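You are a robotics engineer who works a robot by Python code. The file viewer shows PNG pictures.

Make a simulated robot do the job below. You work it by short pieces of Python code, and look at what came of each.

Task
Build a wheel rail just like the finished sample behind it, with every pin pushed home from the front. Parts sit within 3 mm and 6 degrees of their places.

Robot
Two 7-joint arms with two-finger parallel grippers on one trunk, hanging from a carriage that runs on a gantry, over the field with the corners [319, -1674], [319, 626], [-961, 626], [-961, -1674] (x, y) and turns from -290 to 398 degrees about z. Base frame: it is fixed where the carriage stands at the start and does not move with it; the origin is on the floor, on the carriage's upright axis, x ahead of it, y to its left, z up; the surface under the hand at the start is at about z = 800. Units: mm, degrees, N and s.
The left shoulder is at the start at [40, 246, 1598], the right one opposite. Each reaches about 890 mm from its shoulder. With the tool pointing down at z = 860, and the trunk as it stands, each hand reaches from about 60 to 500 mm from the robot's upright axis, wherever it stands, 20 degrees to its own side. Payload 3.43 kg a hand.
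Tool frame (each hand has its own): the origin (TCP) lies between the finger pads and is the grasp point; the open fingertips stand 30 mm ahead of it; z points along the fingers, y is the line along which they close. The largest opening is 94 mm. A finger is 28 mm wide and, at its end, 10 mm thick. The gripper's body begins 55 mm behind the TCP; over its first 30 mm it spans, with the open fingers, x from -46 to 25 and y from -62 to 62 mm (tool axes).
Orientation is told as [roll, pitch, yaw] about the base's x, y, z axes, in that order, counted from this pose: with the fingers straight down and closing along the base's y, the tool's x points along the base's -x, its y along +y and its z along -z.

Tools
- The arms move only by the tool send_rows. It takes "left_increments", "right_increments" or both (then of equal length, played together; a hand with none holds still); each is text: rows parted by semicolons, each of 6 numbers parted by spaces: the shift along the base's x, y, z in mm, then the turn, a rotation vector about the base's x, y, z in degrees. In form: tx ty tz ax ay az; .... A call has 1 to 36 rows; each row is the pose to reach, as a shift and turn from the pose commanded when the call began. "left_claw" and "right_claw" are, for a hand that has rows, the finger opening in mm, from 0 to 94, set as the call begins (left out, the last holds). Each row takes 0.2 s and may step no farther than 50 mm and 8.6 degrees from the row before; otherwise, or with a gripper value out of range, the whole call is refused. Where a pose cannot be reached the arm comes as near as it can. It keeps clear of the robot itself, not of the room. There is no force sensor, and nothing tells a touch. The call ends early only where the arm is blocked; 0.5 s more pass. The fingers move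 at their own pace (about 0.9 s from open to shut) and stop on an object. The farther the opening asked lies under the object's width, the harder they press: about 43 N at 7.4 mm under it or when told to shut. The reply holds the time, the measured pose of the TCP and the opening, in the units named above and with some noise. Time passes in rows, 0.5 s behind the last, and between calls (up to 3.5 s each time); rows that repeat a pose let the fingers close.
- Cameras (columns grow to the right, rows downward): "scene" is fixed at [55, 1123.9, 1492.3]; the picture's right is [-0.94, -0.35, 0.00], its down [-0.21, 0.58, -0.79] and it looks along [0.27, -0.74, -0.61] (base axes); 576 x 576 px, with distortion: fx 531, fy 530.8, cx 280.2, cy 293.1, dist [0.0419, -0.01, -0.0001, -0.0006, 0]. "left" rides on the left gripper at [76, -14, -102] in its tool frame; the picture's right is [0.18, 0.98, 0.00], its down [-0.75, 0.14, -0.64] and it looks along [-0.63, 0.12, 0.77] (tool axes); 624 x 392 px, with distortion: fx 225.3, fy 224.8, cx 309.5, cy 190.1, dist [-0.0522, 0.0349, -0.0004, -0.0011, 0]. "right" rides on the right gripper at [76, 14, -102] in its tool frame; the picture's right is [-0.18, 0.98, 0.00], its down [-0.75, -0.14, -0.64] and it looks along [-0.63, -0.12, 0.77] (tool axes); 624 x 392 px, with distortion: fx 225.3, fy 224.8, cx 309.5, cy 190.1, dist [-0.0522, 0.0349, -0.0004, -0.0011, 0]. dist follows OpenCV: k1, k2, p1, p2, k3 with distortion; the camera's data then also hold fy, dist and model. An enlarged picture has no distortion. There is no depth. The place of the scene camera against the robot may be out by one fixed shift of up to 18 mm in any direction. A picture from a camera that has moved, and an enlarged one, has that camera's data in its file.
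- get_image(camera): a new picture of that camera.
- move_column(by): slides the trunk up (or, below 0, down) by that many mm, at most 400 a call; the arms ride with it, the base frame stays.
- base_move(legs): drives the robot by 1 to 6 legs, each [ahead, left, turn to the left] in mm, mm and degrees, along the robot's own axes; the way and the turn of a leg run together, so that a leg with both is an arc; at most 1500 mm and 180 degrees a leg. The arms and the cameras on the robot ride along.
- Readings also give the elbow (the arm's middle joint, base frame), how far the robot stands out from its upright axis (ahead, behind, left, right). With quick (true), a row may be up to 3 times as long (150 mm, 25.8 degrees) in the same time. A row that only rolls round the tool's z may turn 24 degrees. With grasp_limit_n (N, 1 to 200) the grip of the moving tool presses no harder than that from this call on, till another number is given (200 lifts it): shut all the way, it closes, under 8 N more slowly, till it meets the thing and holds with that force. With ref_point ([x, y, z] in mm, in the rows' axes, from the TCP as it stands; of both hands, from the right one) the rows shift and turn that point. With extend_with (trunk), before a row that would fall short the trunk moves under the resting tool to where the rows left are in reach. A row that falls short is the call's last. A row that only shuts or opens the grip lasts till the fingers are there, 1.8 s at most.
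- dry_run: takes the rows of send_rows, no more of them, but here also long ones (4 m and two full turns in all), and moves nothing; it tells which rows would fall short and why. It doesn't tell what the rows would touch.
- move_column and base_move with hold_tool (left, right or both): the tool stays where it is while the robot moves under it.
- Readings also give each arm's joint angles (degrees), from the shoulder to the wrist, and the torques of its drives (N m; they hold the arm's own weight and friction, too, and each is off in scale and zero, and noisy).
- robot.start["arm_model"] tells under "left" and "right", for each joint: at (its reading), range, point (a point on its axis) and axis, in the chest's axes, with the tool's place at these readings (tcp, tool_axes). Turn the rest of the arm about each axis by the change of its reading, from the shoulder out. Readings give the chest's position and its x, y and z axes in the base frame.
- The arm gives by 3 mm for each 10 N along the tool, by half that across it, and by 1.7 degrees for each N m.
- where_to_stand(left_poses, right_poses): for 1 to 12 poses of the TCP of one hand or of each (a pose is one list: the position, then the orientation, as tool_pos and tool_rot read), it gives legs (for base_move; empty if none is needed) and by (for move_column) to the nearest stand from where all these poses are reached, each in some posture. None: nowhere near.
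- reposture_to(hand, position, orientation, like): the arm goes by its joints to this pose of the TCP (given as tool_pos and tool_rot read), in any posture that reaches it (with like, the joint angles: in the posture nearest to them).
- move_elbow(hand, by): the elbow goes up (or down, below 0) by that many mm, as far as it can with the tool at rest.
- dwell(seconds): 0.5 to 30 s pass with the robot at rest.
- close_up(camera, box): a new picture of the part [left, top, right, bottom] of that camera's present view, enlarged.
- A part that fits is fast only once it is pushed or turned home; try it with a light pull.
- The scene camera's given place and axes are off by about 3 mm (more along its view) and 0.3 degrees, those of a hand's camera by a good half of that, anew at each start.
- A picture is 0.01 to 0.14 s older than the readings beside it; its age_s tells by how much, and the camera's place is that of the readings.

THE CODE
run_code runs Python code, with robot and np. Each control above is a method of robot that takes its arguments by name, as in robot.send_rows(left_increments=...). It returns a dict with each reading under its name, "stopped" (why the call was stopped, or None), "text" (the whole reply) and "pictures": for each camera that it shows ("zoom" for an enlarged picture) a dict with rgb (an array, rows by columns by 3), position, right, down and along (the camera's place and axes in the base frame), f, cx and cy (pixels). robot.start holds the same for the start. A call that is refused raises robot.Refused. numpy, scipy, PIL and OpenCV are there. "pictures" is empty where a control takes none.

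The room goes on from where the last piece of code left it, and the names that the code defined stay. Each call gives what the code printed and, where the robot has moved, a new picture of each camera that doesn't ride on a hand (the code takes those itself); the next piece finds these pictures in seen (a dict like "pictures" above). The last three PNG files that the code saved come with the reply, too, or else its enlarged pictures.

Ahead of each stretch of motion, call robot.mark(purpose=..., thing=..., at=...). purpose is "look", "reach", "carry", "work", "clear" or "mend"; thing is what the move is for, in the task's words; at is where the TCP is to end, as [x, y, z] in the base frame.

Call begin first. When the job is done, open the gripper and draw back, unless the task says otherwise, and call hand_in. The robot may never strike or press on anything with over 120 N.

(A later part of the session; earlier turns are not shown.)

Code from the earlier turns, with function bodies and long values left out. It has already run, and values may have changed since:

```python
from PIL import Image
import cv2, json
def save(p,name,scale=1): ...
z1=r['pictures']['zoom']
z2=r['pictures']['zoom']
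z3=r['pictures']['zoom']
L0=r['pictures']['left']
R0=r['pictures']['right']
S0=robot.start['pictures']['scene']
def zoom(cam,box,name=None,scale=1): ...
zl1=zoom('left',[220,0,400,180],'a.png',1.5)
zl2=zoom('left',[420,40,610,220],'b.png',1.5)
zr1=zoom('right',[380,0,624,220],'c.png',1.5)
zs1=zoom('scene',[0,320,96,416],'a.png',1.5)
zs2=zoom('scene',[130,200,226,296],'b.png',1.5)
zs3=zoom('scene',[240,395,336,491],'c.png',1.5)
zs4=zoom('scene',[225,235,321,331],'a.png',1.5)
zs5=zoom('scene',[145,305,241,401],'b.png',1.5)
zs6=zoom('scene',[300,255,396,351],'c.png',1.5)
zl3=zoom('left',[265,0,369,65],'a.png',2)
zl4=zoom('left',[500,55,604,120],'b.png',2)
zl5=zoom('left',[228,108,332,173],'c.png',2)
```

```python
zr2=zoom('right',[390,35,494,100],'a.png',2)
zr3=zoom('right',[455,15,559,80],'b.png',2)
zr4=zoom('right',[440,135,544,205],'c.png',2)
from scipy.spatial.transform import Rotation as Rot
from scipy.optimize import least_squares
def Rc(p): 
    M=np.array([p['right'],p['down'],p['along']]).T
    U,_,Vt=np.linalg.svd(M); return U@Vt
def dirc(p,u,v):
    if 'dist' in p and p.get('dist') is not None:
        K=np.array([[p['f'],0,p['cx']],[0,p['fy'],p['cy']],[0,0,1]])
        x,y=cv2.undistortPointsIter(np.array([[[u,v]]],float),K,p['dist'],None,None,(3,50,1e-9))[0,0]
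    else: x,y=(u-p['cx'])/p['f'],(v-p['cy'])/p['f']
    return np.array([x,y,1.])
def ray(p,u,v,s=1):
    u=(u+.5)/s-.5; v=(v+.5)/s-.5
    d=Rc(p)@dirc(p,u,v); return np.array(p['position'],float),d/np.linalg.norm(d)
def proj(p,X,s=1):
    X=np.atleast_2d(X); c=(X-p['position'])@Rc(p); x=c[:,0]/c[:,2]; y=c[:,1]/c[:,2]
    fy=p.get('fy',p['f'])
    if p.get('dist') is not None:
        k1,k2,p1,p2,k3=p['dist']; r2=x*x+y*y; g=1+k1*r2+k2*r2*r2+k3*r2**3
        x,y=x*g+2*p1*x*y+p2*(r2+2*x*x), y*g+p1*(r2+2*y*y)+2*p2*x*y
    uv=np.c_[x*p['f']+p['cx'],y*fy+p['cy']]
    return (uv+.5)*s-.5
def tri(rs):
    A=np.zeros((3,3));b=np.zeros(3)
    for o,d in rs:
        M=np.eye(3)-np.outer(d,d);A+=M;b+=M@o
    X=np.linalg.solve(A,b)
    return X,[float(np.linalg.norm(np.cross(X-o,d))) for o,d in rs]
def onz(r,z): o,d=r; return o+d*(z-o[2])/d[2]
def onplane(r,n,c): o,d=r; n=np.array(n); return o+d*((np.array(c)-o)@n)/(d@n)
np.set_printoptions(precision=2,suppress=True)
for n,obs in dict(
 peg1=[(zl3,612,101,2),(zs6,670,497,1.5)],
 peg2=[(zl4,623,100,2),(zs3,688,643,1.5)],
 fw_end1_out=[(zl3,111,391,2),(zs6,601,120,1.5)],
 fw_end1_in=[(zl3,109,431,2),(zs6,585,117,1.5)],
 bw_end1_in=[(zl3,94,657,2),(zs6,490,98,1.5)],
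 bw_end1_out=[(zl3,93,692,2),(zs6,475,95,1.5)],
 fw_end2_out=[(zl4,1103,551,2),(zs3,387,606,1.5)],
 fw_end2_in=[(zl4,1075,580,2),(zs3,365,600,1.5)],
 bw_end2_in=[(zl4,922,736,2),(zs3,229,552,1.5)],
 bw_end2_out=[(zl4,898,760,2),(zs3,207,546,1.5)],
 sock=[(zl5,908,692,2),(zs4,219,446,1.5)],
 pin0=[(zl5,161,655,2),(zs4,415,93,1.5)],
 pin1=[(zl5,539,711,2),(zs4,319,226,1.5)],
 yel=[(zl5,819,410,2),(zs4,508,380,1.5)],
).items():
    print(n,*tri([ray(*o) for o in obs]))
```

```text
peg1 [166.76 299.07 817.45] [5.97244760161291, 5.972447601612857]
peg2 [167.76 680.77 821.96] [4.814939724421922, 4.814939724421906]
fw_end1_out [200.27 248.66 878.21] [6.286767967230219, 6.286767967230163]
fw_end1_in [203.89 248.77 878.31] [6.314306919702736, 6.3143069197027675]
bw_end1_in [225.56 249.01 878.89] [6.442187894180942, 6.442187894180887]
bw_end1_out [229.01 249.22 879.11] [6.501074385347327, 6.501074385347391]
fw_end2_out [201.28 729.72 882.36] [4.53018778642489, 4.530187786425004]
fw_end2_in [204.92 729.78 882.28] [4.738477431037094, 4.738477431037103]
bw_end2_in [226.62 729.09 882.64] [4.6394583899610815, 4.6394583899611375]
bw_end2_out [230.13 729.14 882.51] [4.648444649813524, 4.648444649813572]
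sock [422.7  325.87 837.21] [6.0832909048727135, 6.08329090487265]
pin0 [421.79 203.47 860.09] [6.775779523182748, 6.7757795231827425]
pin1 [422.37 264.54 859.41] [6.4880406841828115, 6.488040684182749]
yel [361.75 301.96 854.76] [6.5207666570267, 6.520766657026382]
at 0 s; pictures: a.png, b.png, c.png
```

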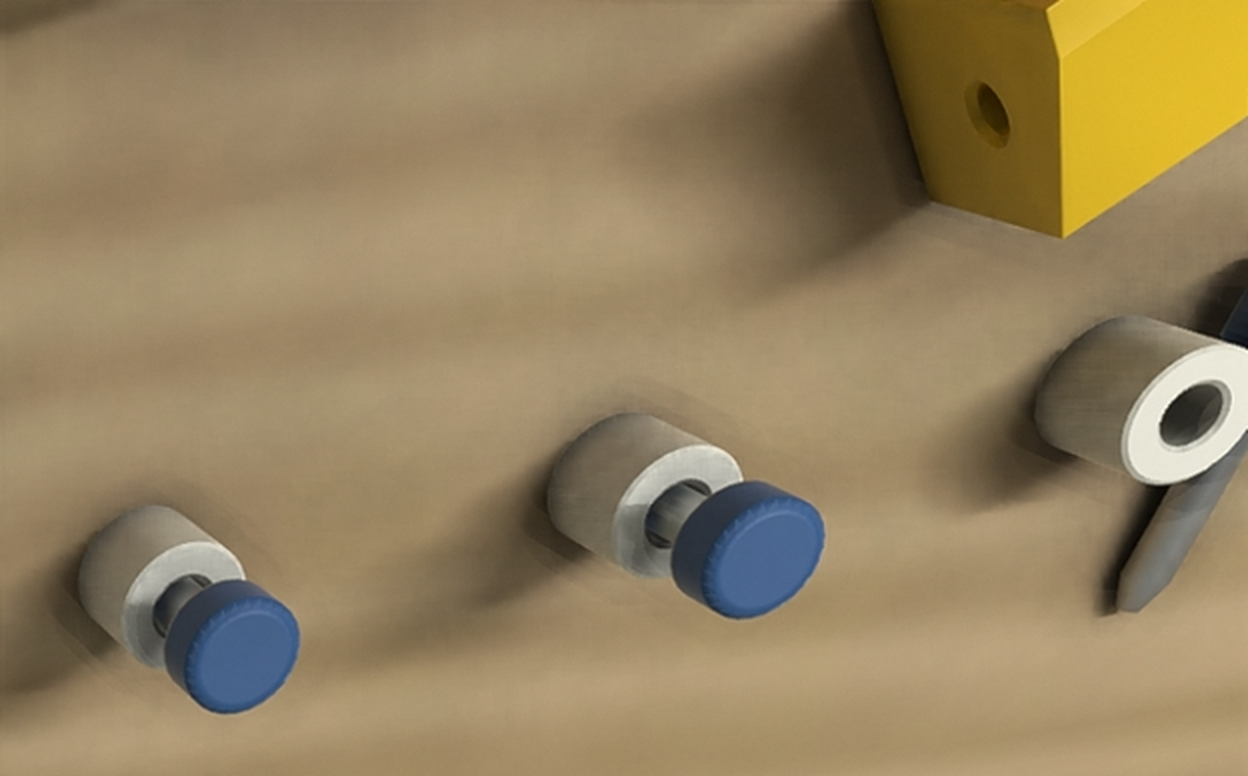

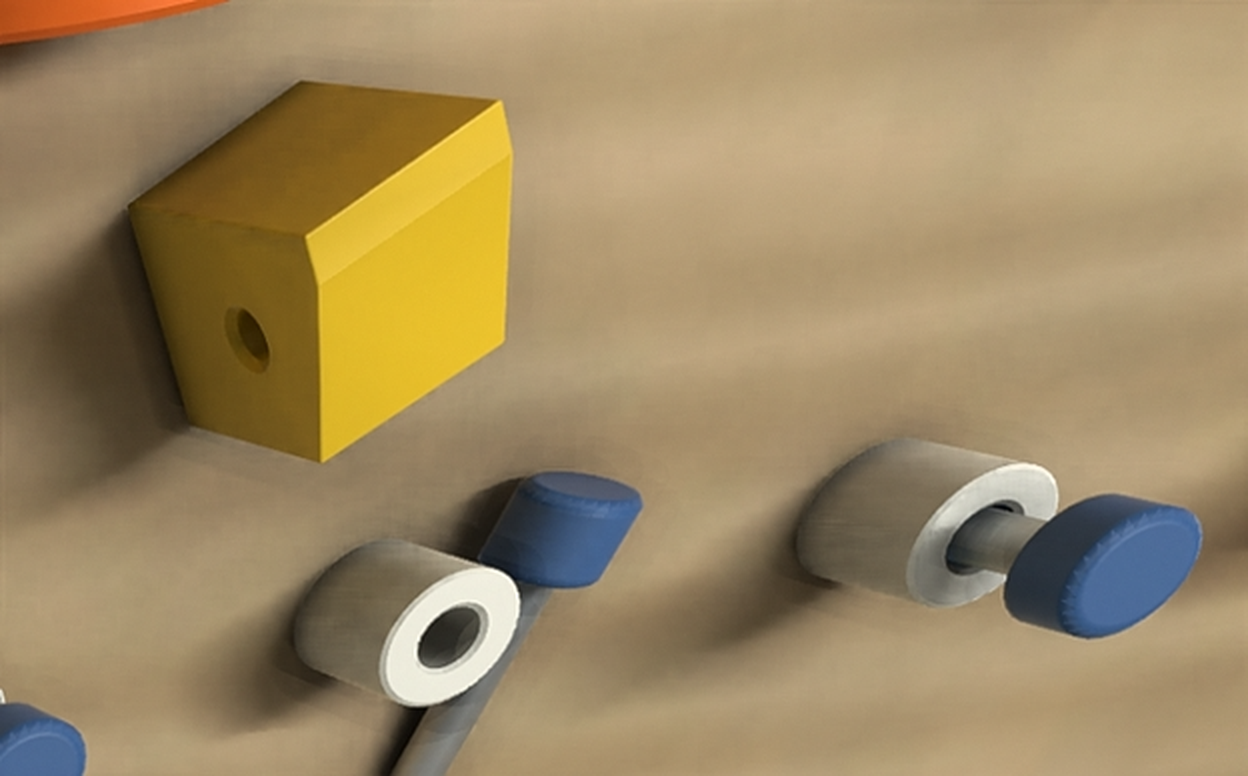

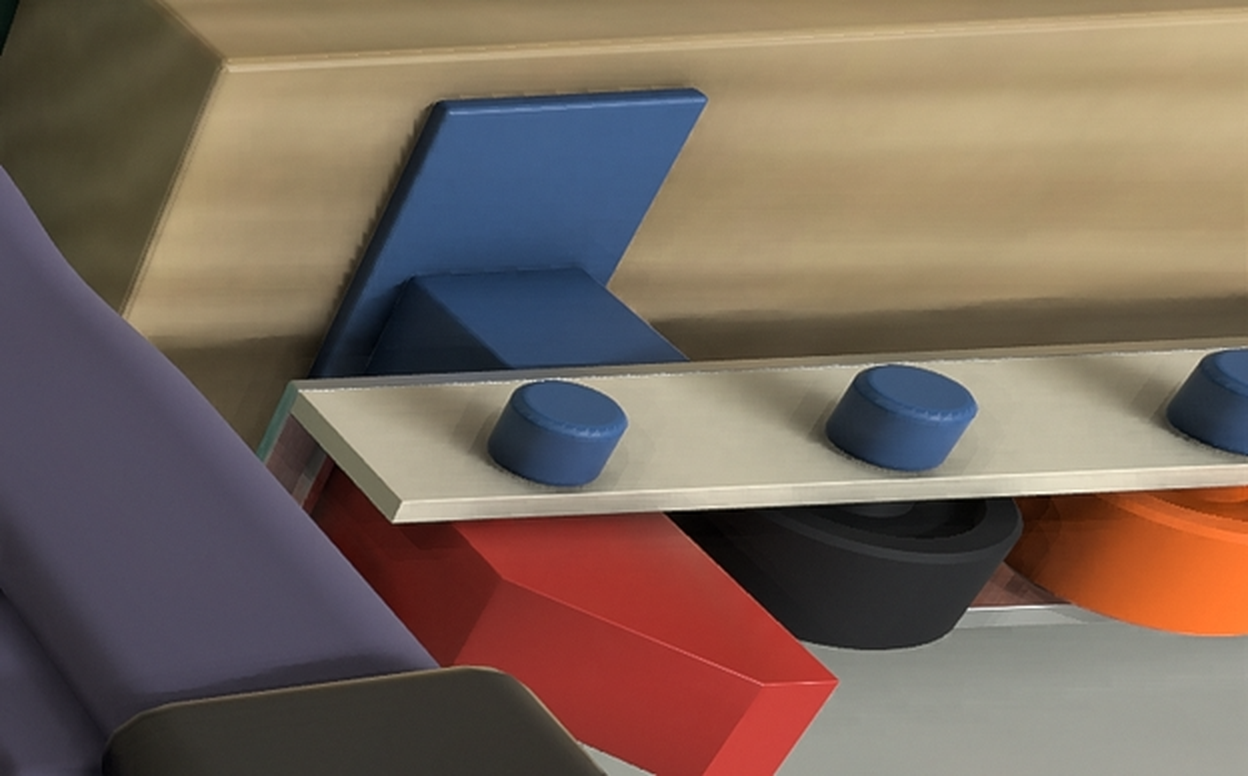

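```python
# bundle adjustment store
for z in (zs1,zs2,zs3,zs4,zs5,zs6,z1,z2,z3,S0): z['cam']='scene'; z['set']='S'
for z in (zl1,zl2,zl3,zl4,zl5,L0): z['cam']='left'; z['set']='L0'
for z in (zr1,zr2,zr3,zr4,R0): z['cam']='right'; z['set']='R0'
OBS={}
def add(n,*obs):
    OBS.setdefault(n,[]).extend(obs)
add('peg1',(zl3,612,101,2),(zs6,670,497,1.5))
add('peg2',(zl4,623,100,2),(zs3,688,643,1.5))
add('fw1o',(zl3,111,391,2),(zs6,601,120,1.5))
add('fw1i',(zl3,109,431,2),(zs6,585,117,1.5))
add('bw1i',(zl3,94,657,2),(zs6,490,98,1.5))
add('bw1o',(zl3,93,692,2),(zs6,475,95,1.5))
add('fw2o',(zl4,1103,551,2),(zs3,387,606,1.5))
add('fw2i',(zl4,1075,580,2),(zs3,365,600,1.5))
add('bw2i',(zl4,922,736,2),(zs3,229,552,1.5))
add('bw2o',(zl4,898,760,2),(zs3,207,546,1.5))
add('sock',(zl5,908,692,2),(zs4,219,446,1.5),(zr3,452,635,2),(zr2,1193,414,2))
add('pin0',(zl5,161,655,2),(zs4,415,93,1.5),(zr2,242,655,2))
add('pin1',(zl5,539,711,2),(zs4,319,226,1.5),(zr2,765,556,2))
add('pin3',(zs4,102,524,1.5),(zr3,1136,571,2))
add('yA',(zl5,819,410,2),(zs4,508,380,1.5),(zr3,501,100,2))
add('yB',(zl5,700,442,2),(zs4,498,331,1.5),(zr3,306,236,2))
add('yC',(zl5,881,538,2),(zs4,380,423,1.5),(zr3,504,343,2))
add('yD',(zl5,769,570,2),(zs4,371,373,1.5),(zr3,322,462,2))
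add('yE',(zl5,827,302,2),(zs4,508,512,1.5),(zr3,302,81,2))
add('sfw1o',(zs2,594,231,1.5),(zr4,401,501,2))
add('sredA',(zs2,461,164,1.5),(zr4,837,681,2))
add('sredB',(zs2,484,143,1.5),(zr4,765,686,2))
add('sredC',(zs2,549,198,1.5),(zr4,503,578,2))
add('sp0',(zs2,570,317,1.5),(zr4,568,404,2))
add('sp1',(zs2,443,415,1.5),(zr4,917,390,2))
CAL={'scene':np.zeros(6),'left':np.zeros(6),'right':np.zeros(6)}
def corr(p,cal=None,extra=None):
    c=(CAL if cal is None else cal)[p['cam']]; R=Rc(p)
    o=np.array(p['position'],float)+R@c[:3]; R2=R@Rot.from_rotvec(np.radians(c[3:])).as_matrix()
    if extra is not None:
        o=o+extra[:3]; R2=Rot.from_rotvec(np.radians(extra[3:])).as_matrix()@R2
    q=dict(p); q['position']=o; q['right'],q['down'],q['along']=R2.T
    return q
SAME=[['fw1o','fw1i','bw1i','bw1o','fw2o','fw2i','bw2i','bw2o'],['peg1','peg2'],['pin0','pin1','pin3'],['sp0','sp1']]
def BA(verbose=True):
    global CAL,PTS
    names=[n for n in OBS if len({o[0]['set'] for o in OBS[n]})>1]
    sets=sorted({o[0]['set'] for n in names for o in OBS[n]}-{'S'})
    X0=np.array([tri([ray(corr(o[0]),*o[1:]) for o in OBS[n]])[0] for n in names])
    pre={n:[(o[0]['cam'],o[0]['set'],np.array(o[0]['position'],float),Rc(o[0]),dirc(o[0],(o[1]+.5)/o[3]-.5,(o[2]+.5)/o[3]-.5),o[0]['f']*o[3]) for o in OBS[n]] for n in names}
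    def un(x):
        cal={'scene':x[:6],'left':x[6:12],'right':x[12:18]}
        ex={s:x[18+6*i:24+6*i] for i,s in enumerate(sets)}
        return cal,ex,x[18+6*len(sets):].reshape(-1,3)
    def f(x,det=False):
        cal,ex,X=un(x); r=[]; D={}
        Rk={k:Rot.from_rotvec(np.radians(c[3:])).as_matrix() for k,c in cal.items()}
        Re={k:Rot.from_rotvec(np.radians(c[3:])).as_matrix() for k,c in ex.items()}
        for n,P in zip(names,X):
            for cam,st,o,R,d,ff in pre[n]:
                o2=o+R@cal[cam][:3]; R2=R@Rk[cam]
                if st!='S': o2=o2+ex[st][:3]; R2=Re[st]@R2
                c=(P-o2)@R2; e=(c[:2]/c[2]-d[:2])*ff
                r+=list(e/2.0); D.setdefault(n,[]).append((st,np.round(e,1).tolist()))
        r+=list(cal['scene']/np.array([10,10,10,.3,.3,.3]))
        for k in('left','right'): r+=list(cal[k]/np.array([1.5,1.5,2,.17,.17,.17]))
        for s in sets: r+=list(ex[s]/np.array([.3,.3,.3,.05,.05,.05]))
        for g in SAME:
            zs=np.array([X[names.index(n)][2] for n in g if n in names]); r+=list((zs-zs.mean())/.15)
        return D if det else np.array(r)
    x0=np.r_[CAL['scene'],CAL['left'],CAL['right'],np.zeros(6*len(sets)),X0.ravel()]
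    s=least_squares(f,x0,loss='soft_l1',f_scale=2)
    cal,ex,X=un(s.x); CAL={k:v.copy() for k,v in cal.items()}; PTS=dict(zip(names,X))
    if verbose:
        C=np.linalg.inv(s.jac.T@s.jac); sd=np.sqrt(np.diag(C)); sdX=sd[18+6*len(sets):].reshape(-1,3)
        print(CAL,s.cost); print(ex); D=f(s.x,True)
        for n,sx in zip(names,sdX): print(n,PTS[n],sx,D[n])
BA()
```

```text
{'scene': array([-8.62,  1.84,  0.77,  0.41, -0.22, -0.26]), 'left': array([ 0.31,  0.7 ,  1.36, -0.03,  0.05,  0.07]), 'right': array([-0.76, -0.65, -1.39,  0.03, -0.05, -0.08])} 10.0775248439931
{'L0': array([ 0.04,  0.02, -0.  ,  0.01, -0.  , -0.  ]), 'R0': array([-0.04, -0.02,  0.01, -0.01,  0.  ,  0.  ])}
peg1 [174.12 300.87 824.2 ] [1.61 1.47 3.39] [('L0', [0.3, -0.1]), ('S', [-0.2, -0.8])]
peg2 [174.18 680.69 824.23] [1.92 3.82 3.38] [('L0', [-0.2, -0.1]), ('S', [-0.0, 0.3])]
fw1o [207.35 251.04 884.03] [1.5  1.32 2.99] [('L0', [-0.1, 0.1]), ('S', [0.2, 0.5])]
fw1i [210.95 251.11 884.03] [1.5  1.32 2.99] [('L0', [-0.1, 0.1]), ('S', [0.2, 0.4])]
bw1i [232.53 251.12 884.02] [1.5  1.32 2.99] [('L0', [0.0, 0.2]), ('S', [0.4, -0.1])]
bw1o [236.02 251.26 884.02] [1.5  1.32 2.99] [('L0', [-0.0, 0.0]), ('S', [0.0, 0.1])]
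fw2o [207.41 730.35 884.01] [1.88 4.22 2.99] [('L0', [-0.0, 0.8]), ('S', [1.0, 0.2])]
fw2i [211.11 730.4  883.98] [1.88 4.22 2.99] [('L0', [0.7, -0.2]), ('S', [-0.7, -1.0])]
bw2i [232.74 730.05 884.06] [1.87 4.21 2.99] [('L0', [-0.5, -0.3]), ('S', [0.0, 0.6])]
bw2o [236.25 730.11 884.02] [1.87 4.21 2.99] [('L0', [-0.0, -0.1]), ('S', [-0.0, 0.0])]
sock [431.07 326.77 837.54] [2.2  1.63 3.39] [('L0', [0.0, 0.7]), ('S', [1.1, 0.6]), ('R0', [-1.2, 0.7]), ('R0', [1.2, -0.5])]
pin0 [431.23 202.99 859.73] [2.15 1.33 3.21] [('L0', [-0.2, -0.1]), ('S', [0.6, -0.2]), ('R0', [0.4, 0.4])]
pin1 [431.09 264.98 859.72] [2.15 1.41 3.21] [('L0', [1.0, 0.1]), ('S', [1.3, -0.9]), ('R0', [-0.1, 0.4])]
pin3 [431.25 389.23 859.77] [2.2  1.95 3.21] [('S', [-0.1, 0.9]), ('R0', [-0.3, -0.1])]
yA [369.81 302.66 855.58] [1.86 1.49 3.21] [('L0', [-1.0, -0.6]), ('S', [-0.5, 0.5]), ('R0', [0.5, 0.2])]
yB [378.87 285.29 855.55] [1.9  1.43 3.21] [('L0', [-0.4, 0.6]), ('S', [-0.9, 0.2]), ('R0', [-0.2, -0.7])]
yC [395.96 316.54 846.53] [2.   1.56 3.3 ] [('L0', [0.1, 0.3]), ('S', [-1.6, -0.6]), ('R0', [-0.4, -1.0])]
yD [405.05 299.19 846.6 ] [2.04 1.5  3.3 ] [('L0', [-0.0, -0.9]), ('S', [-1.3, -0.8]), ('R0', [0.1, -0.1])]
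yE [369.77 302.61 818.27] [1.91 1.51 3.49] [('L0', [0.8, -0.5]), ('S', [-0.6, -0.9]), ('R0', [-0.3, -0.1])]
sfw1o [564.96 287.7  927.93] [2.99 1.62 2.85] [('S', [-0.2, -0.2]), ('R0', [-0.0, -0.2])]
sredA [574.53 325.33 963.83] [3.03 1.8  2.62] [('S', [-1.2, -1.4]), ('R0', [-0.1, -1.1])]
sredB [573.6  316.06 964.13] [3.02 1.76 2.62] [('S', [-0.2, -0.2]), ('R0', [-0.0, -0.2])]
sredC [570.83 296.19 940.15] [3.02 1.66 2.77] [('S', [-0.6, -0.7]), ('R0', [-0.1, -0.6])]
sp0 [558.29 312.45 920.1 ] [2.95 1.71 2.89] [('S', [2.2, 0.7]), ('R0', [0.6, 1.8])]
sp1 [564.58 360.18 920.16] [2.99 1.93 2.9 ] [('S', [1.4, 2.9]), ('R0', [-0.1, 1.3])]
at 0 s; pictures: none, as the robot has not moved
```

```python
def cray(p,u,v,s): return ray(corr(p),u,v,s)
print('front holes')
for p,u,v in [(zs3,443,511),(zs3,546,273),(zs3,639,57),(zs6,333,766),(zs6,401,610),(zs6,462,467),(zs6,519,333),(zs6,573,207)]:
    print(onplane(cray(p,u,v,1.5),[1,0,0],[207.4,0,0]))
print('rear holes')
for p,u,v in [(zs3,288,462),(zs3,396,229),(zs3,495,15),(zs6,206,736),(zs6,277,581),(zs6,343,438),(zs6,404,307),(zs6,461,183)]:
    print(onplane(cray(p,u,v,1.5),[1,0,0],[232.65,0,0]))
print('hole top/bottom', [onplane(cray(zs3,u,v,1.5),[1,0,0],[232.65,0,0]) for u,v in [(295,437),(281,488)]])
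print('ribs at rear wall')
for p,u,v in [(zs3,251,622),(zs3,254,613),(zs3,251,633),(zs3,328,453),(zs3,331,446),(zs3,373,352),(zs3,376,345),(zs3,419,255),(zs3,472,139),(zs3,515,44),(zs3,234,662)]:
    print(onplane(cray(p,u,v,1.5),[1,0,0],[232.65,0,0]))
print('bottom',onplane(cray(zs3,387,726,1.5),[1,0,0],[207.4,0,0]))
print('foot',[onplane(cray(zs3,u,v,1.5),[0,0,1],[0,0,822]) for u,v in [(616,738),(689,543),(131,586),(221,398)]])
zs7=zoom('scene',[150,405,246,501],'a.png',1.5)
zs8=zoom('scene',[205,310,301,406],'b.png',1.5)
zs9=zoom('scene',[105,375,201,471],'c.png',1.5)
for z in (zs7,zs8,zs9): z['cam']='scene'; z['set']='S'
```

```text
front holes
[207.4  706.24 875.77]
[207.4  657.83 875.26]
[207.4  609.8  875.08]
[207.4  466.84 875.85]
[207.4  417.54 875.06]
[207.4  370.1  875.37]
[207.4  322.51 875.81]
[207.4  274.02 875.91]
rear holes
[232.65 706.33 875.86]
[232.65 658.56 875.96]
[232.65 610.54 876.17]
[232.65 466.11 874.78]
[232.65 418.08 875.39]
[232.65 369.88 875.65]
[232.65 321.88 875.52]
[232.65 273.95 875.94]
hole top/bottom [array([232.65, 703.32, 878.26]), array([232.65, 709.34, 873.22])]
ribs at rear wall
[232.65 722.38 856.48]
[232.65 721.11 857.08]
[232.65 722.47 853.78]
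[232.65 689.33 856.63]
[232.65 687.99 856.74]
[232.65 668.98 857.29]
[232.65 667.59 857.4 ]
[232.65 647.3  856.35]
[232.65 621.19 856.37]
[232.65 599.06 856.62]
[232.65 729.42 855.8 ]
bottom [207.4  730.41 853.93]
foot [array([179.99, 699.72, 822.  ]), array([180.12, 660.99, 822.  ]), array([262.68, 700.93, 822.  ]), array([262.82, 661.39, 822.  ])]
at 0 s; pictures: a.png, b.png, c.png
```

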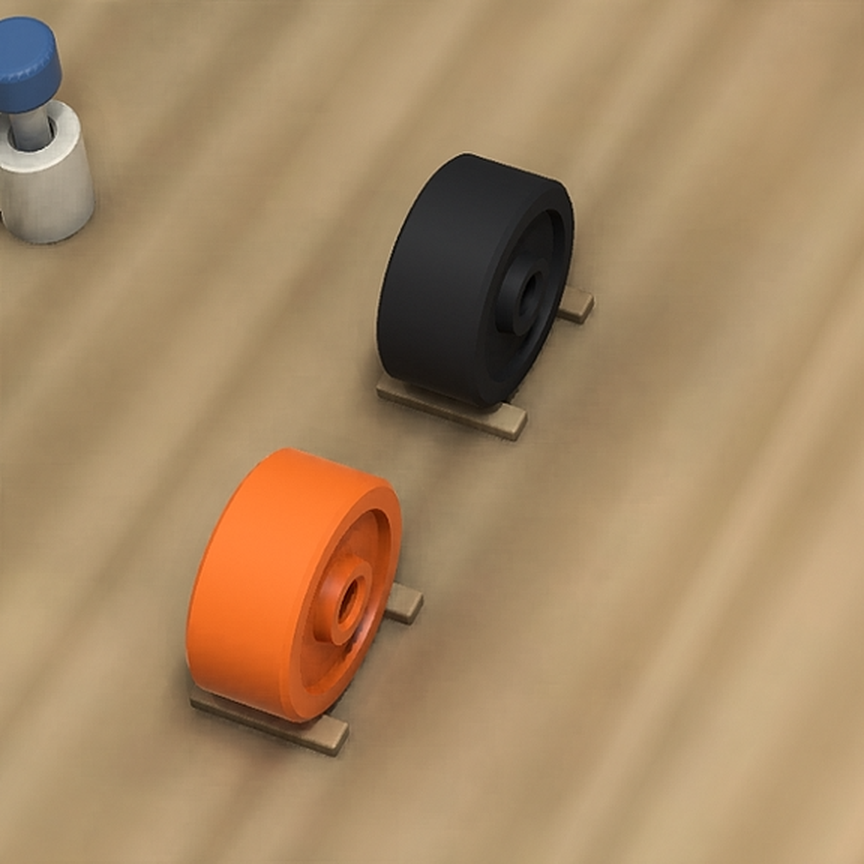

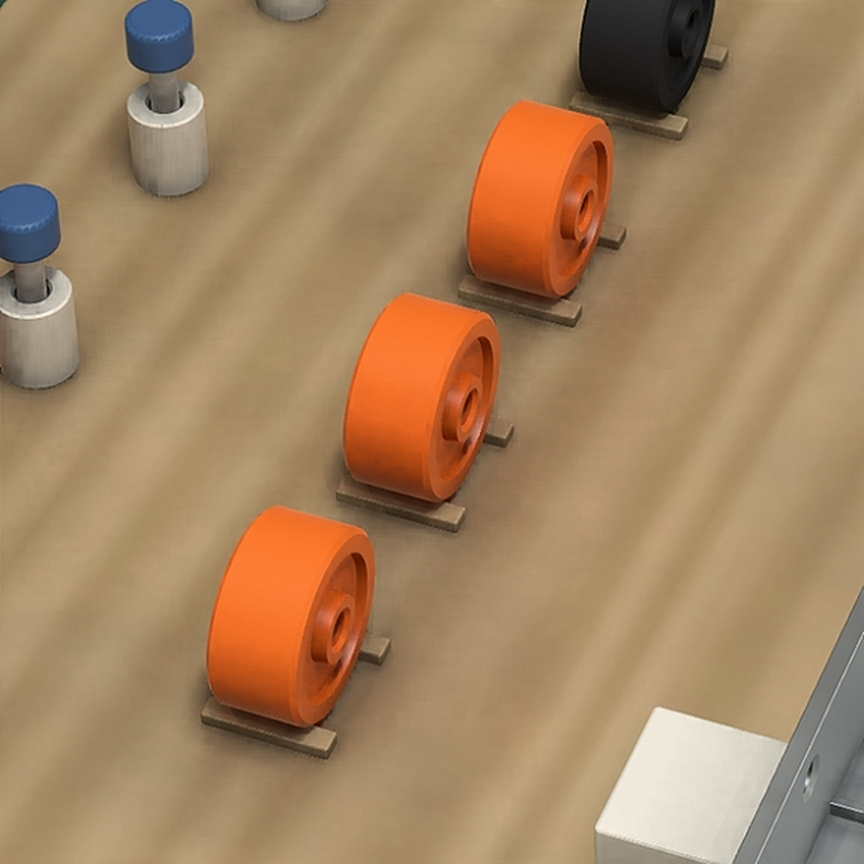

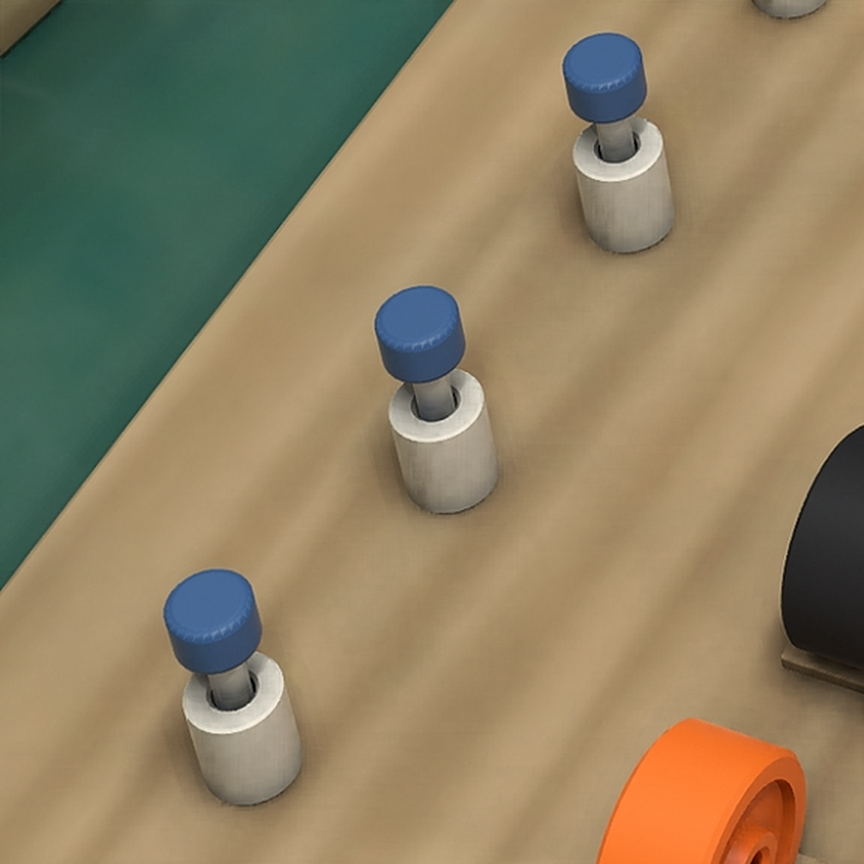

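```python
zg=zoom('scene',[280,0,480,200],'a.png',1.7); zg['cam']='scene'; zg['set']='S'
zg2=zoom('scene',[295,105,391,201],'b.png',1.5); zg2['cam']='scene'; zg2['set']='S'
zg3=zoom('left',[150,100,450,260],'c.png',2); zg3['cam']='left'; zg3['set']='L0'
for p,u,v in [(zs4,415,93),(zs4,319,226),(zs4,102,524),(zs5,697,64),(zs5,561,253),(zs5,412,460),(zs5,246,688),(zs9,603,59),(zs9,418,316),(zs9,211,601)]:
    print('pin',onz(cray(p,u,v,1.5),859.7))
print('board edge',[onz(cray(S0,u,v,2),818) for u,v in [(152,960),(521,480),(831,541),(651,1143)]])
print('table edge',[onz(cray(S0,u,v,2),802) for u,v in [(929,264),(686,1150)]])
```

```text
pin [431.35 203.07 859.7 ]
pin [431.23 265.42 859.7 ]
pin [431.39 388.84 859.7 ]
pin [431.36 450.41 859.7 ]
pin [431.14 512.81 859.7 ]
pin [430.94 574.77 859.7 ]
pin [431.05 636.49 859.7 ]
pin [431.19 636.14 859.7 ]
pin [430.96 698.27 859.7 ]
pin [431.01 759.84 859.7 ]
board edge [array([488.27, 815.72, 818.  ]), array([488.98, 128.16, 818.  ]), array([121.89, 125.2 , 818.  ]), array([121.09, 813.08, 818.  ])]
table edge [array([ 103.23, -802.5 ,  802.  ]), array([100.81, 801.87, 802.  ])]
at 0 s; pictures: a.png, b.png, c.png
```

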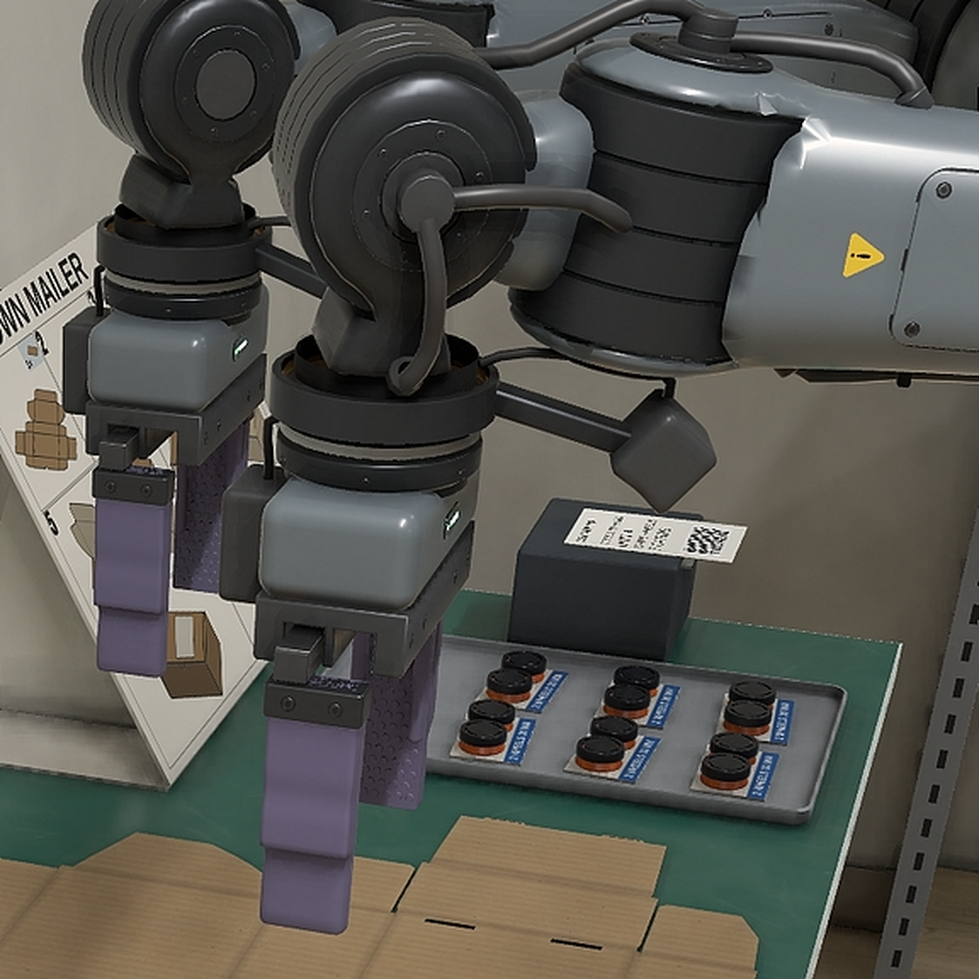

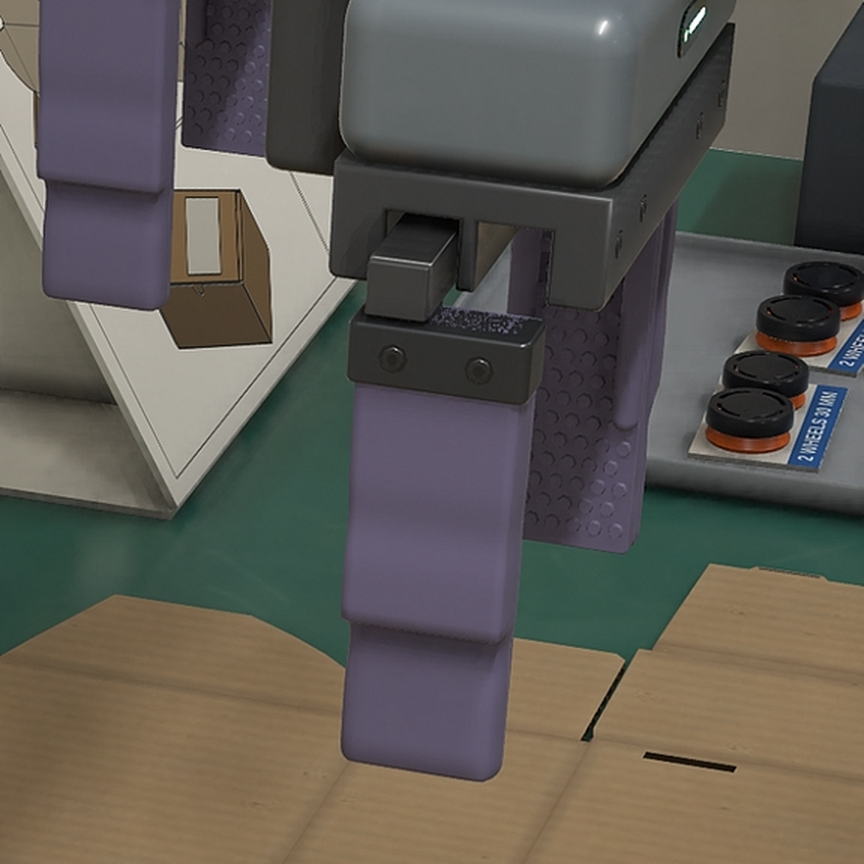

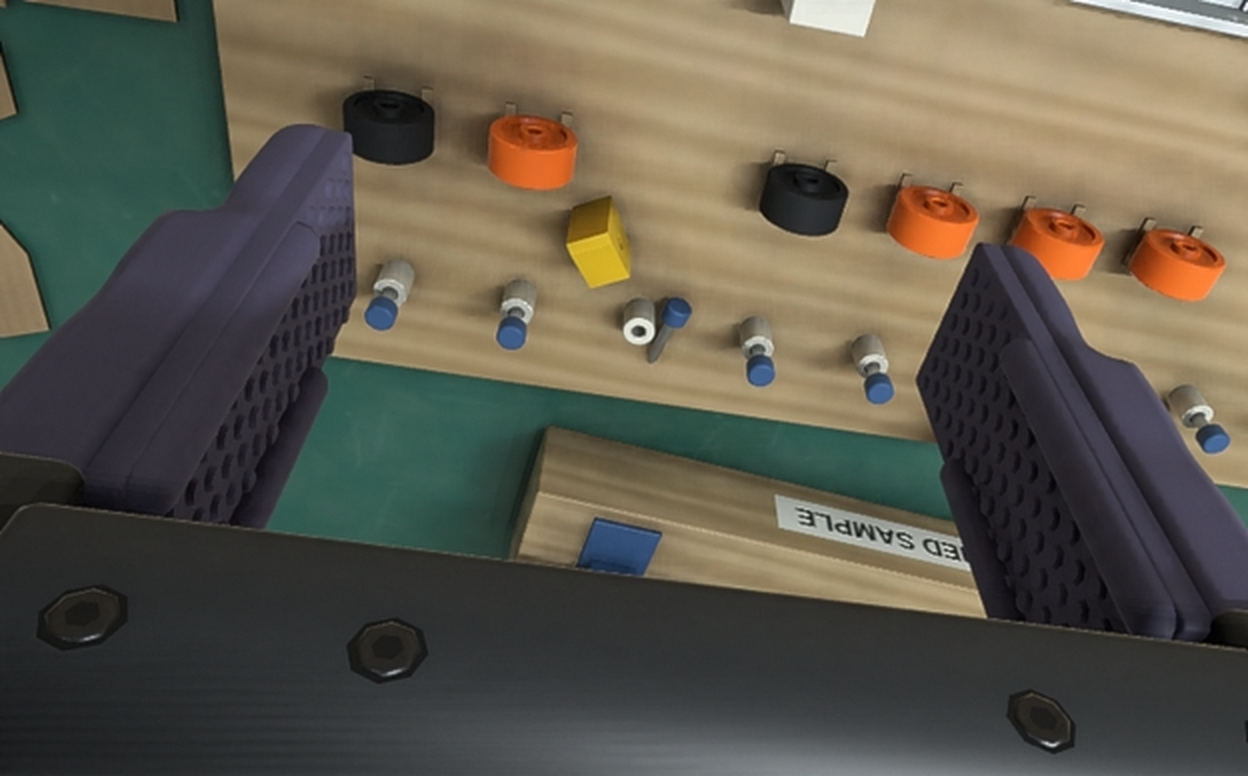

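```python
from PIL import ImageDraw
R_DOWN=np.array([[-1,0,0],[0,1,0],[0,0,-1.]])
def rpy2R(r): return Rot.from_euler('xyz',r,degrees=True).as_matrix()@R_DOWN
def R2rpy(R): return Rot.from_matrix(R@R_DOWN.T).as_euler('xyz',degrees=True)
def overlay(p,polys,name,s=2,cor=True,col=(255,0,255)):
    im=Image.fromarray(p['rgb']).resize((int(p['rgb'].shape[1]*s),int(p['rgb'].shape[0]*s)),Image.LANCZOS); d=ImageDraw.Draw(im)
    q=corr(p) if cor else p
    for P in polys:
        uv=proj(q,np.array(P,float),s)
        if len(uv)==1: u,v=uv[0]; d.line([u-5,v,u+5,v],fill=col); d.line([u,v-5,u,v+5],fill=col)
        else: d.line([tuple(x) for x in uv],fill=col,width=1)
    im.save(name)
def fingers(pos,R,w):
    out=[]
    for sg in(-1,1):
        y=sg*w/2; y2=sg*(w/2+10)
        out.append([[14,y,-30],[14,y,30],[-14,y,30],[-14,y,-30]])
        out.append([[14,y,30],[14,y2,30],[-14,y2,30],[-14,y,30]])
    return [np.array(o)@R.T+pos for o in out]
st=robot.start
fl=fingers(np.array(st['left_tool_pos']),rpy2R(st['left_tool_rot']),94); fr=fingers(np.array(st['right_tool_pos']),rpy2R(st['right_tool_rot']),94)
overlay(zg2,fl+fr,'a.png',1.5); overlay(zg3,fl,'b.png',2)
AM=st['arm_model']
def fk(hand,q,full=False):
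    m=AM[hand]; R=np.eye(3); t=np.zeros(3); pts=[]; axs=[]
    for i in range(7):
        a=np.array(m['axis'][i]); a=a/np.linalg.norm(a); p=np.array(m['point'][i])
        pts.append(R@p+t); axs.append(R@a)
        Ri=Rot.from_rotvec(a*np.radians(q[i]-m['at'][i])).as_matrix()
        t=t+R@(p-Ri@p); R=R@Ri
    P=R@np.array(m['tcp'])+t; Rt=R@np.array(m['tool_axes']).T
    return (P,Rt,np.array(pts),np.array(axs)) if full else (P,Rt)
def ik(hand,P,R,q0,iters=80,margin=4):
    q=np.array(q0,float); rg=np.array(AM[hand]['range']); lo=rg[:,0]+margin; hi=rg[:,1]-margin
    for it in range(iters):
        p,r,pts,axs=fk(hand,q,True)
        e=np.r_[P-p,200*Rot.from_matrix(R@r.T).as_rotvec()]
        if np.linalg.norm(e)<.05: return q,0.
        J=np.vstack([np.cross(axs,p-pts).T,200*axs.T]); free=np.ones(7,bool)
        for _ in range(3):
            Jf=J*free; dq=Jf.T@np.linalg.solve(Jf@Jf.T+100*np.eye(6),e)
            bad=((q<=lo+1e-6)&(dq<0))|((q>=hi-1e-6)&(dq>0))
            if not bad.any(): break
            free&=~bad
        dq=np.degrees(dq); dq*=min(1,15/max(1e-9,abs(dq).max())); q=np.clip(q+dq,lo,hi)
    return q,float(np.linalg.norm(e))
print(fk('left',np.zeros(7),True)); print(fk('right',np.zeros(7),True))
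```

```text
(array([  39.98,  246.27, -889.92]), array([[-1.,  0.,  0.],
       [ 0.,  1.,  0.],
       [-0.,  0., -1.]]), array([[  40.  ,  173.2 ,    0.  ],
       [  40.  ,  246.2 ,    0.  ],
       [  40.  ,  246.15, -101.64],
       [  71.26,  246.23, -338.75],
       [  40.01,  246.2 , -621.76],
       [  39.98,  246.25, -699.92],
       [  39.98,  246.26, -754.92]]), array([[ 0., -1.,  0.],
       [ 1.,  0., -0.],
       [-0., -0.,  1.],
       [-0., -1., -0.],
       [ 1., -0., -0.],
       [-0., -1., -0.],
       [-0., -0.,  1.]]))
(array([  39.96, -246.06, -890.01]), array([[-1.,  0.,  0.],
       [ 0.,  1.,  0.],
       [-0.,  0., -1.]]), array([[  40.  , -173.2 ,    0.  ],
       [  40.  , -246.2 ,    0.  ],
       [  40.02, -246.14, -101.59],
       [  71.24, -246.16, -338.79],
       [  39.99, -246.17, -621.83],
       [  39.96, -246.07, -700.01],
       [  39.96, -246.07, -755.01]]), array([[ 0., -1.,  0.],
       [-1.,  0., -0.],
       [ 0.,  0., -1.],
       [ 0., -1., -0.],
       [-1.,  0., -0.],
       [ 0., -1., -0.],
       [ 0.,  0., -1.]]))
at 0 s; pictures: a.png, b.png
```

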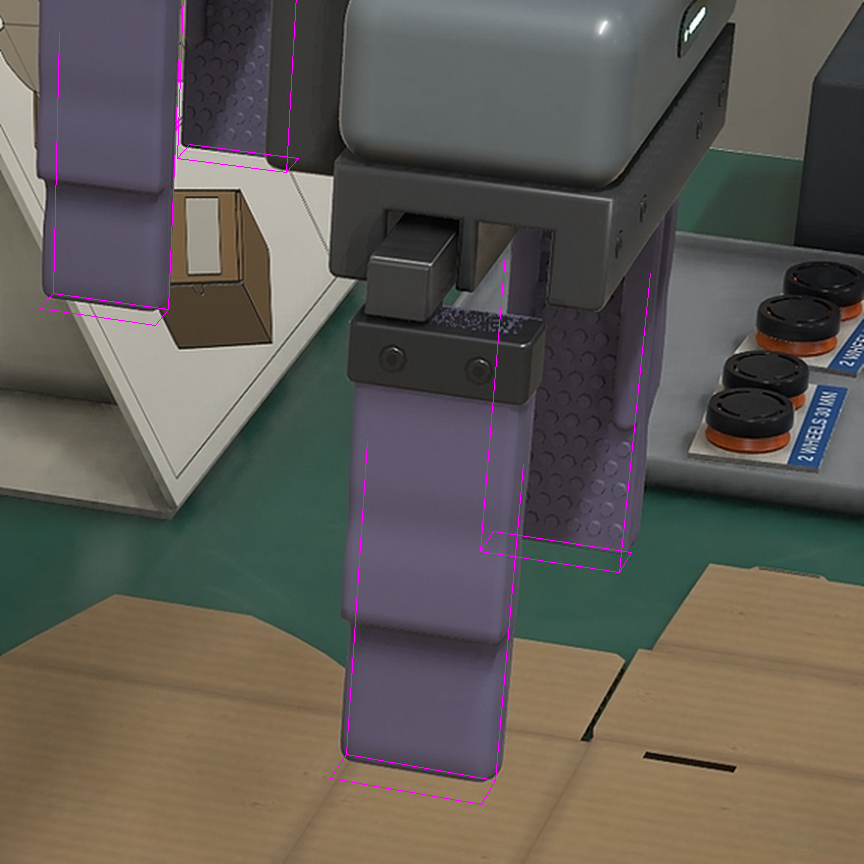

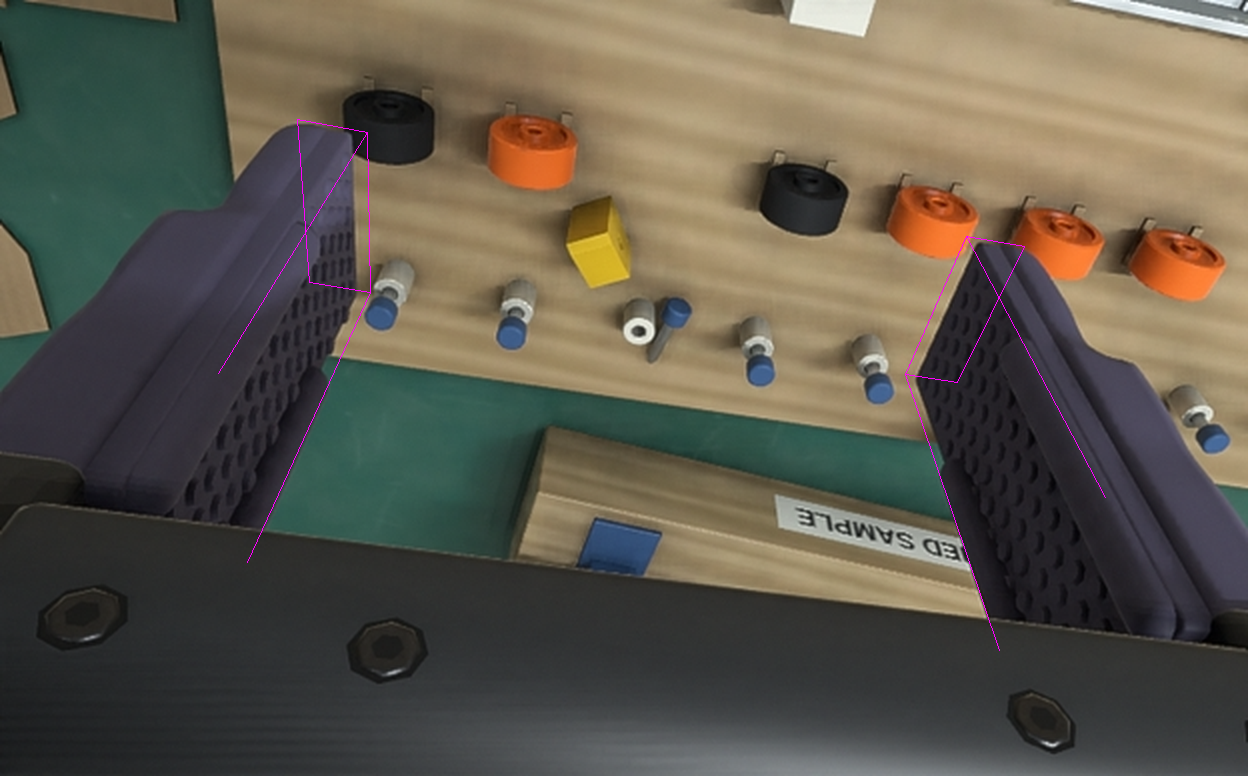

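```python
def Rz(a): return Rot.from_euler('z',a,degrees=True).as_matrix()
def Ry(a): return Rot.from_euler('y',a,degrees=True).as_matrix()
def Rx(a): return Rot.from_euler('x',a,degrees=True).as_matrix()
RP=Rz(90)@R_DOWN; RI=Ry(-90)@RP
print(RP,RI,R2rpy(RI))
rg=np.array(AM['left']['range'])
def margin(q): return np.minimum(q-rg[:,0],rg[:,1]-q)
rng=np.random.default_rng(0)
def best(P,R,ch):
    b=None
    for q0 in ([0,10,0,90,0,-80,90],[-30,30,0,100,0,20,90],[-20,50,-30,100,20,0,90],[10,0,30,90,0,-60,90]):
        q,e=ik('left',np.array(P)-ch,R,q0,iters=40,margin=0)
        if e==0:
            m=margin(q).min()
            if b is None or m>b[0]: b=(m,q)
    return b
poses=[([431,203,882],RP),([431,760,882],RP),([222,274,915],RP),([222,706,915],RP),([125,274,876],RI),([125,706,876],RI),([125,490,876],RI),([176,274,876],RI)]
import time; t=time.time()
for x0 in(-250,-175,-100):
  for y0 in(150,230):
    for zc in(1300,1375,1450):
        ch=np.array([x0,y0,zc]); bs=[best(P,R,ch) for P,R in poses]
        print(x0,y0,zc,[None if b is None else int(b[0]) for b in bs])
print(time.time()-t)
```

```text
[[-0. -1.  0.]
 [-1.  0.  0.]
 [ 0.  0. -1.]] [[-0. -0.  1.]
 [-1.  0.  0.]
 [-0. -1. -0.]] [-90.   0.  90.]
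-250 150 1300 [None, None, None, 4, 36, 30, 30, 34]
-250 150 1375 [None, None, 10, 16, 31, 39, 36, 30]
-250 150 1450 [None, None, 20, 29, 24, 44, 43, 23]
-250 230 1300 [None, None, 1, 1, 27, 27, 34, 26]
-250 230 1375 [None, None, 12, 12, 22, 36, 38, 21]
-250 230 1450 [None, None, 16, 24, 15, 43, 37, 13]
-175 150 1300 [11, None, None, 0, 30, 27, 19, 36]
-175 150 1375 [11, None, 8, 11, 33, 32, 27, 32]
-175 150 1450 [None, None, 20, 24, 25, 42, 35, 25]
-175 230 1300 [4, 24, None, None, 29, 21, 23, 28]
-175 230 1375 [1, 12, 9, 9, 24, 28, 29, 23]
-175 230 1450 [None, None, 21, 21, 16, 36, 36, 15]
-100 150 1300 [9, 19, None, None, 21, 25, 9, 27]
-100 150 1375 [14, 33, 9, 9, 26, 31, 18, 31]
-100 150 1450 [13, None, 21, 21, 25, 38, 28, 26]
-100 230 1300 [9, 13, None, None, 25, 20, 14, 29]
-100 230 1375 [7, 25, 8, 8, 25, 26, 21, 24]
-100 230 1450 [5, 35, 20, 18, 16, 33, 29, 16]
1.8376407623291016
at 0 s; pictures: none, as the robot has not moved
```

```python
def zoom(cam,box,name=None,scale=1,st=None):
    r=robot.close_up(camera=cam,box=[int(round(b)) for b in box]); z=r['pictures']['zoom']
    z['cam']=cam; z['set']='S' if cam=='scene' else st
    if name: save(z,name,scale)
    return z
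zl6=zoom('left',[325,112,455,193],'a.png',2,'L0')
zl7=zoom('left',[430,140,534,205],'b.png',2,'L0')
zr5=zoom('right',[560,30,624,95],'c.png',2,'R0')
print('red base',[onz(cray(zs5,u,v,1.5),818.2) for u,v in [(316,451),(457,369)]])
# wheel hub face centres in the scene pictures
for p,u,v in [(zs4,779,246),(zs4,698,386),(zs4,513,699),(zs8,692,24),(zs8,586,210),(zs8,468,411),(zs8,341,629),(zs7,530,297),(zs7,351,604)]:
    print(onz(cray(p,u,v,1.5),838))
print(tri([cray(zs4,779,246,1.5),cray(zl5,189,43,2)]),tri([cray(zs4,698,386,1.5),cray(zl5,606,117,2)]))
print('yellow hole',tri([cray(zs4,444,447,1.5),cray(zl5,852,436,2)]))
print('yellow hole back',onplane(cray(zr3,248,339,2),np.cross([0,0,1],PTS['yD']-PTS['yB']),PTS['yB']))
```

```text
red base [array([474.35, 542.92, 818.2 ]), array([459.17, 511.67, 818.2 ])]
[336.25 204.31 838.  ]
[336.04 266.17 838.  ]
[336.4  388.45 838.  ]
[336.7  388.46 838.  ]
[336.13 451.74 838.  ]
[336.19 514.11 838.  ]
[336.09 575.32 838.  ]
[336.12 699.27 838.  ]
[336.02 761.13 838.  ]
(array([336.84, 202.96, 837.12]), [0.20910139344623624, 0.20910139344602544]) (array([336.79, 264.71, 837.02]), [0.31448856590941965, 0.3144885659093592])
yellow hole (array([382.82, 309.33, 838.02]), [0.027938541302493725, 0.027938541302436903])
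yellow hole back [392.24 292.38 837.45]
at 0 s; pictures: a.png, b.png, c.png
```

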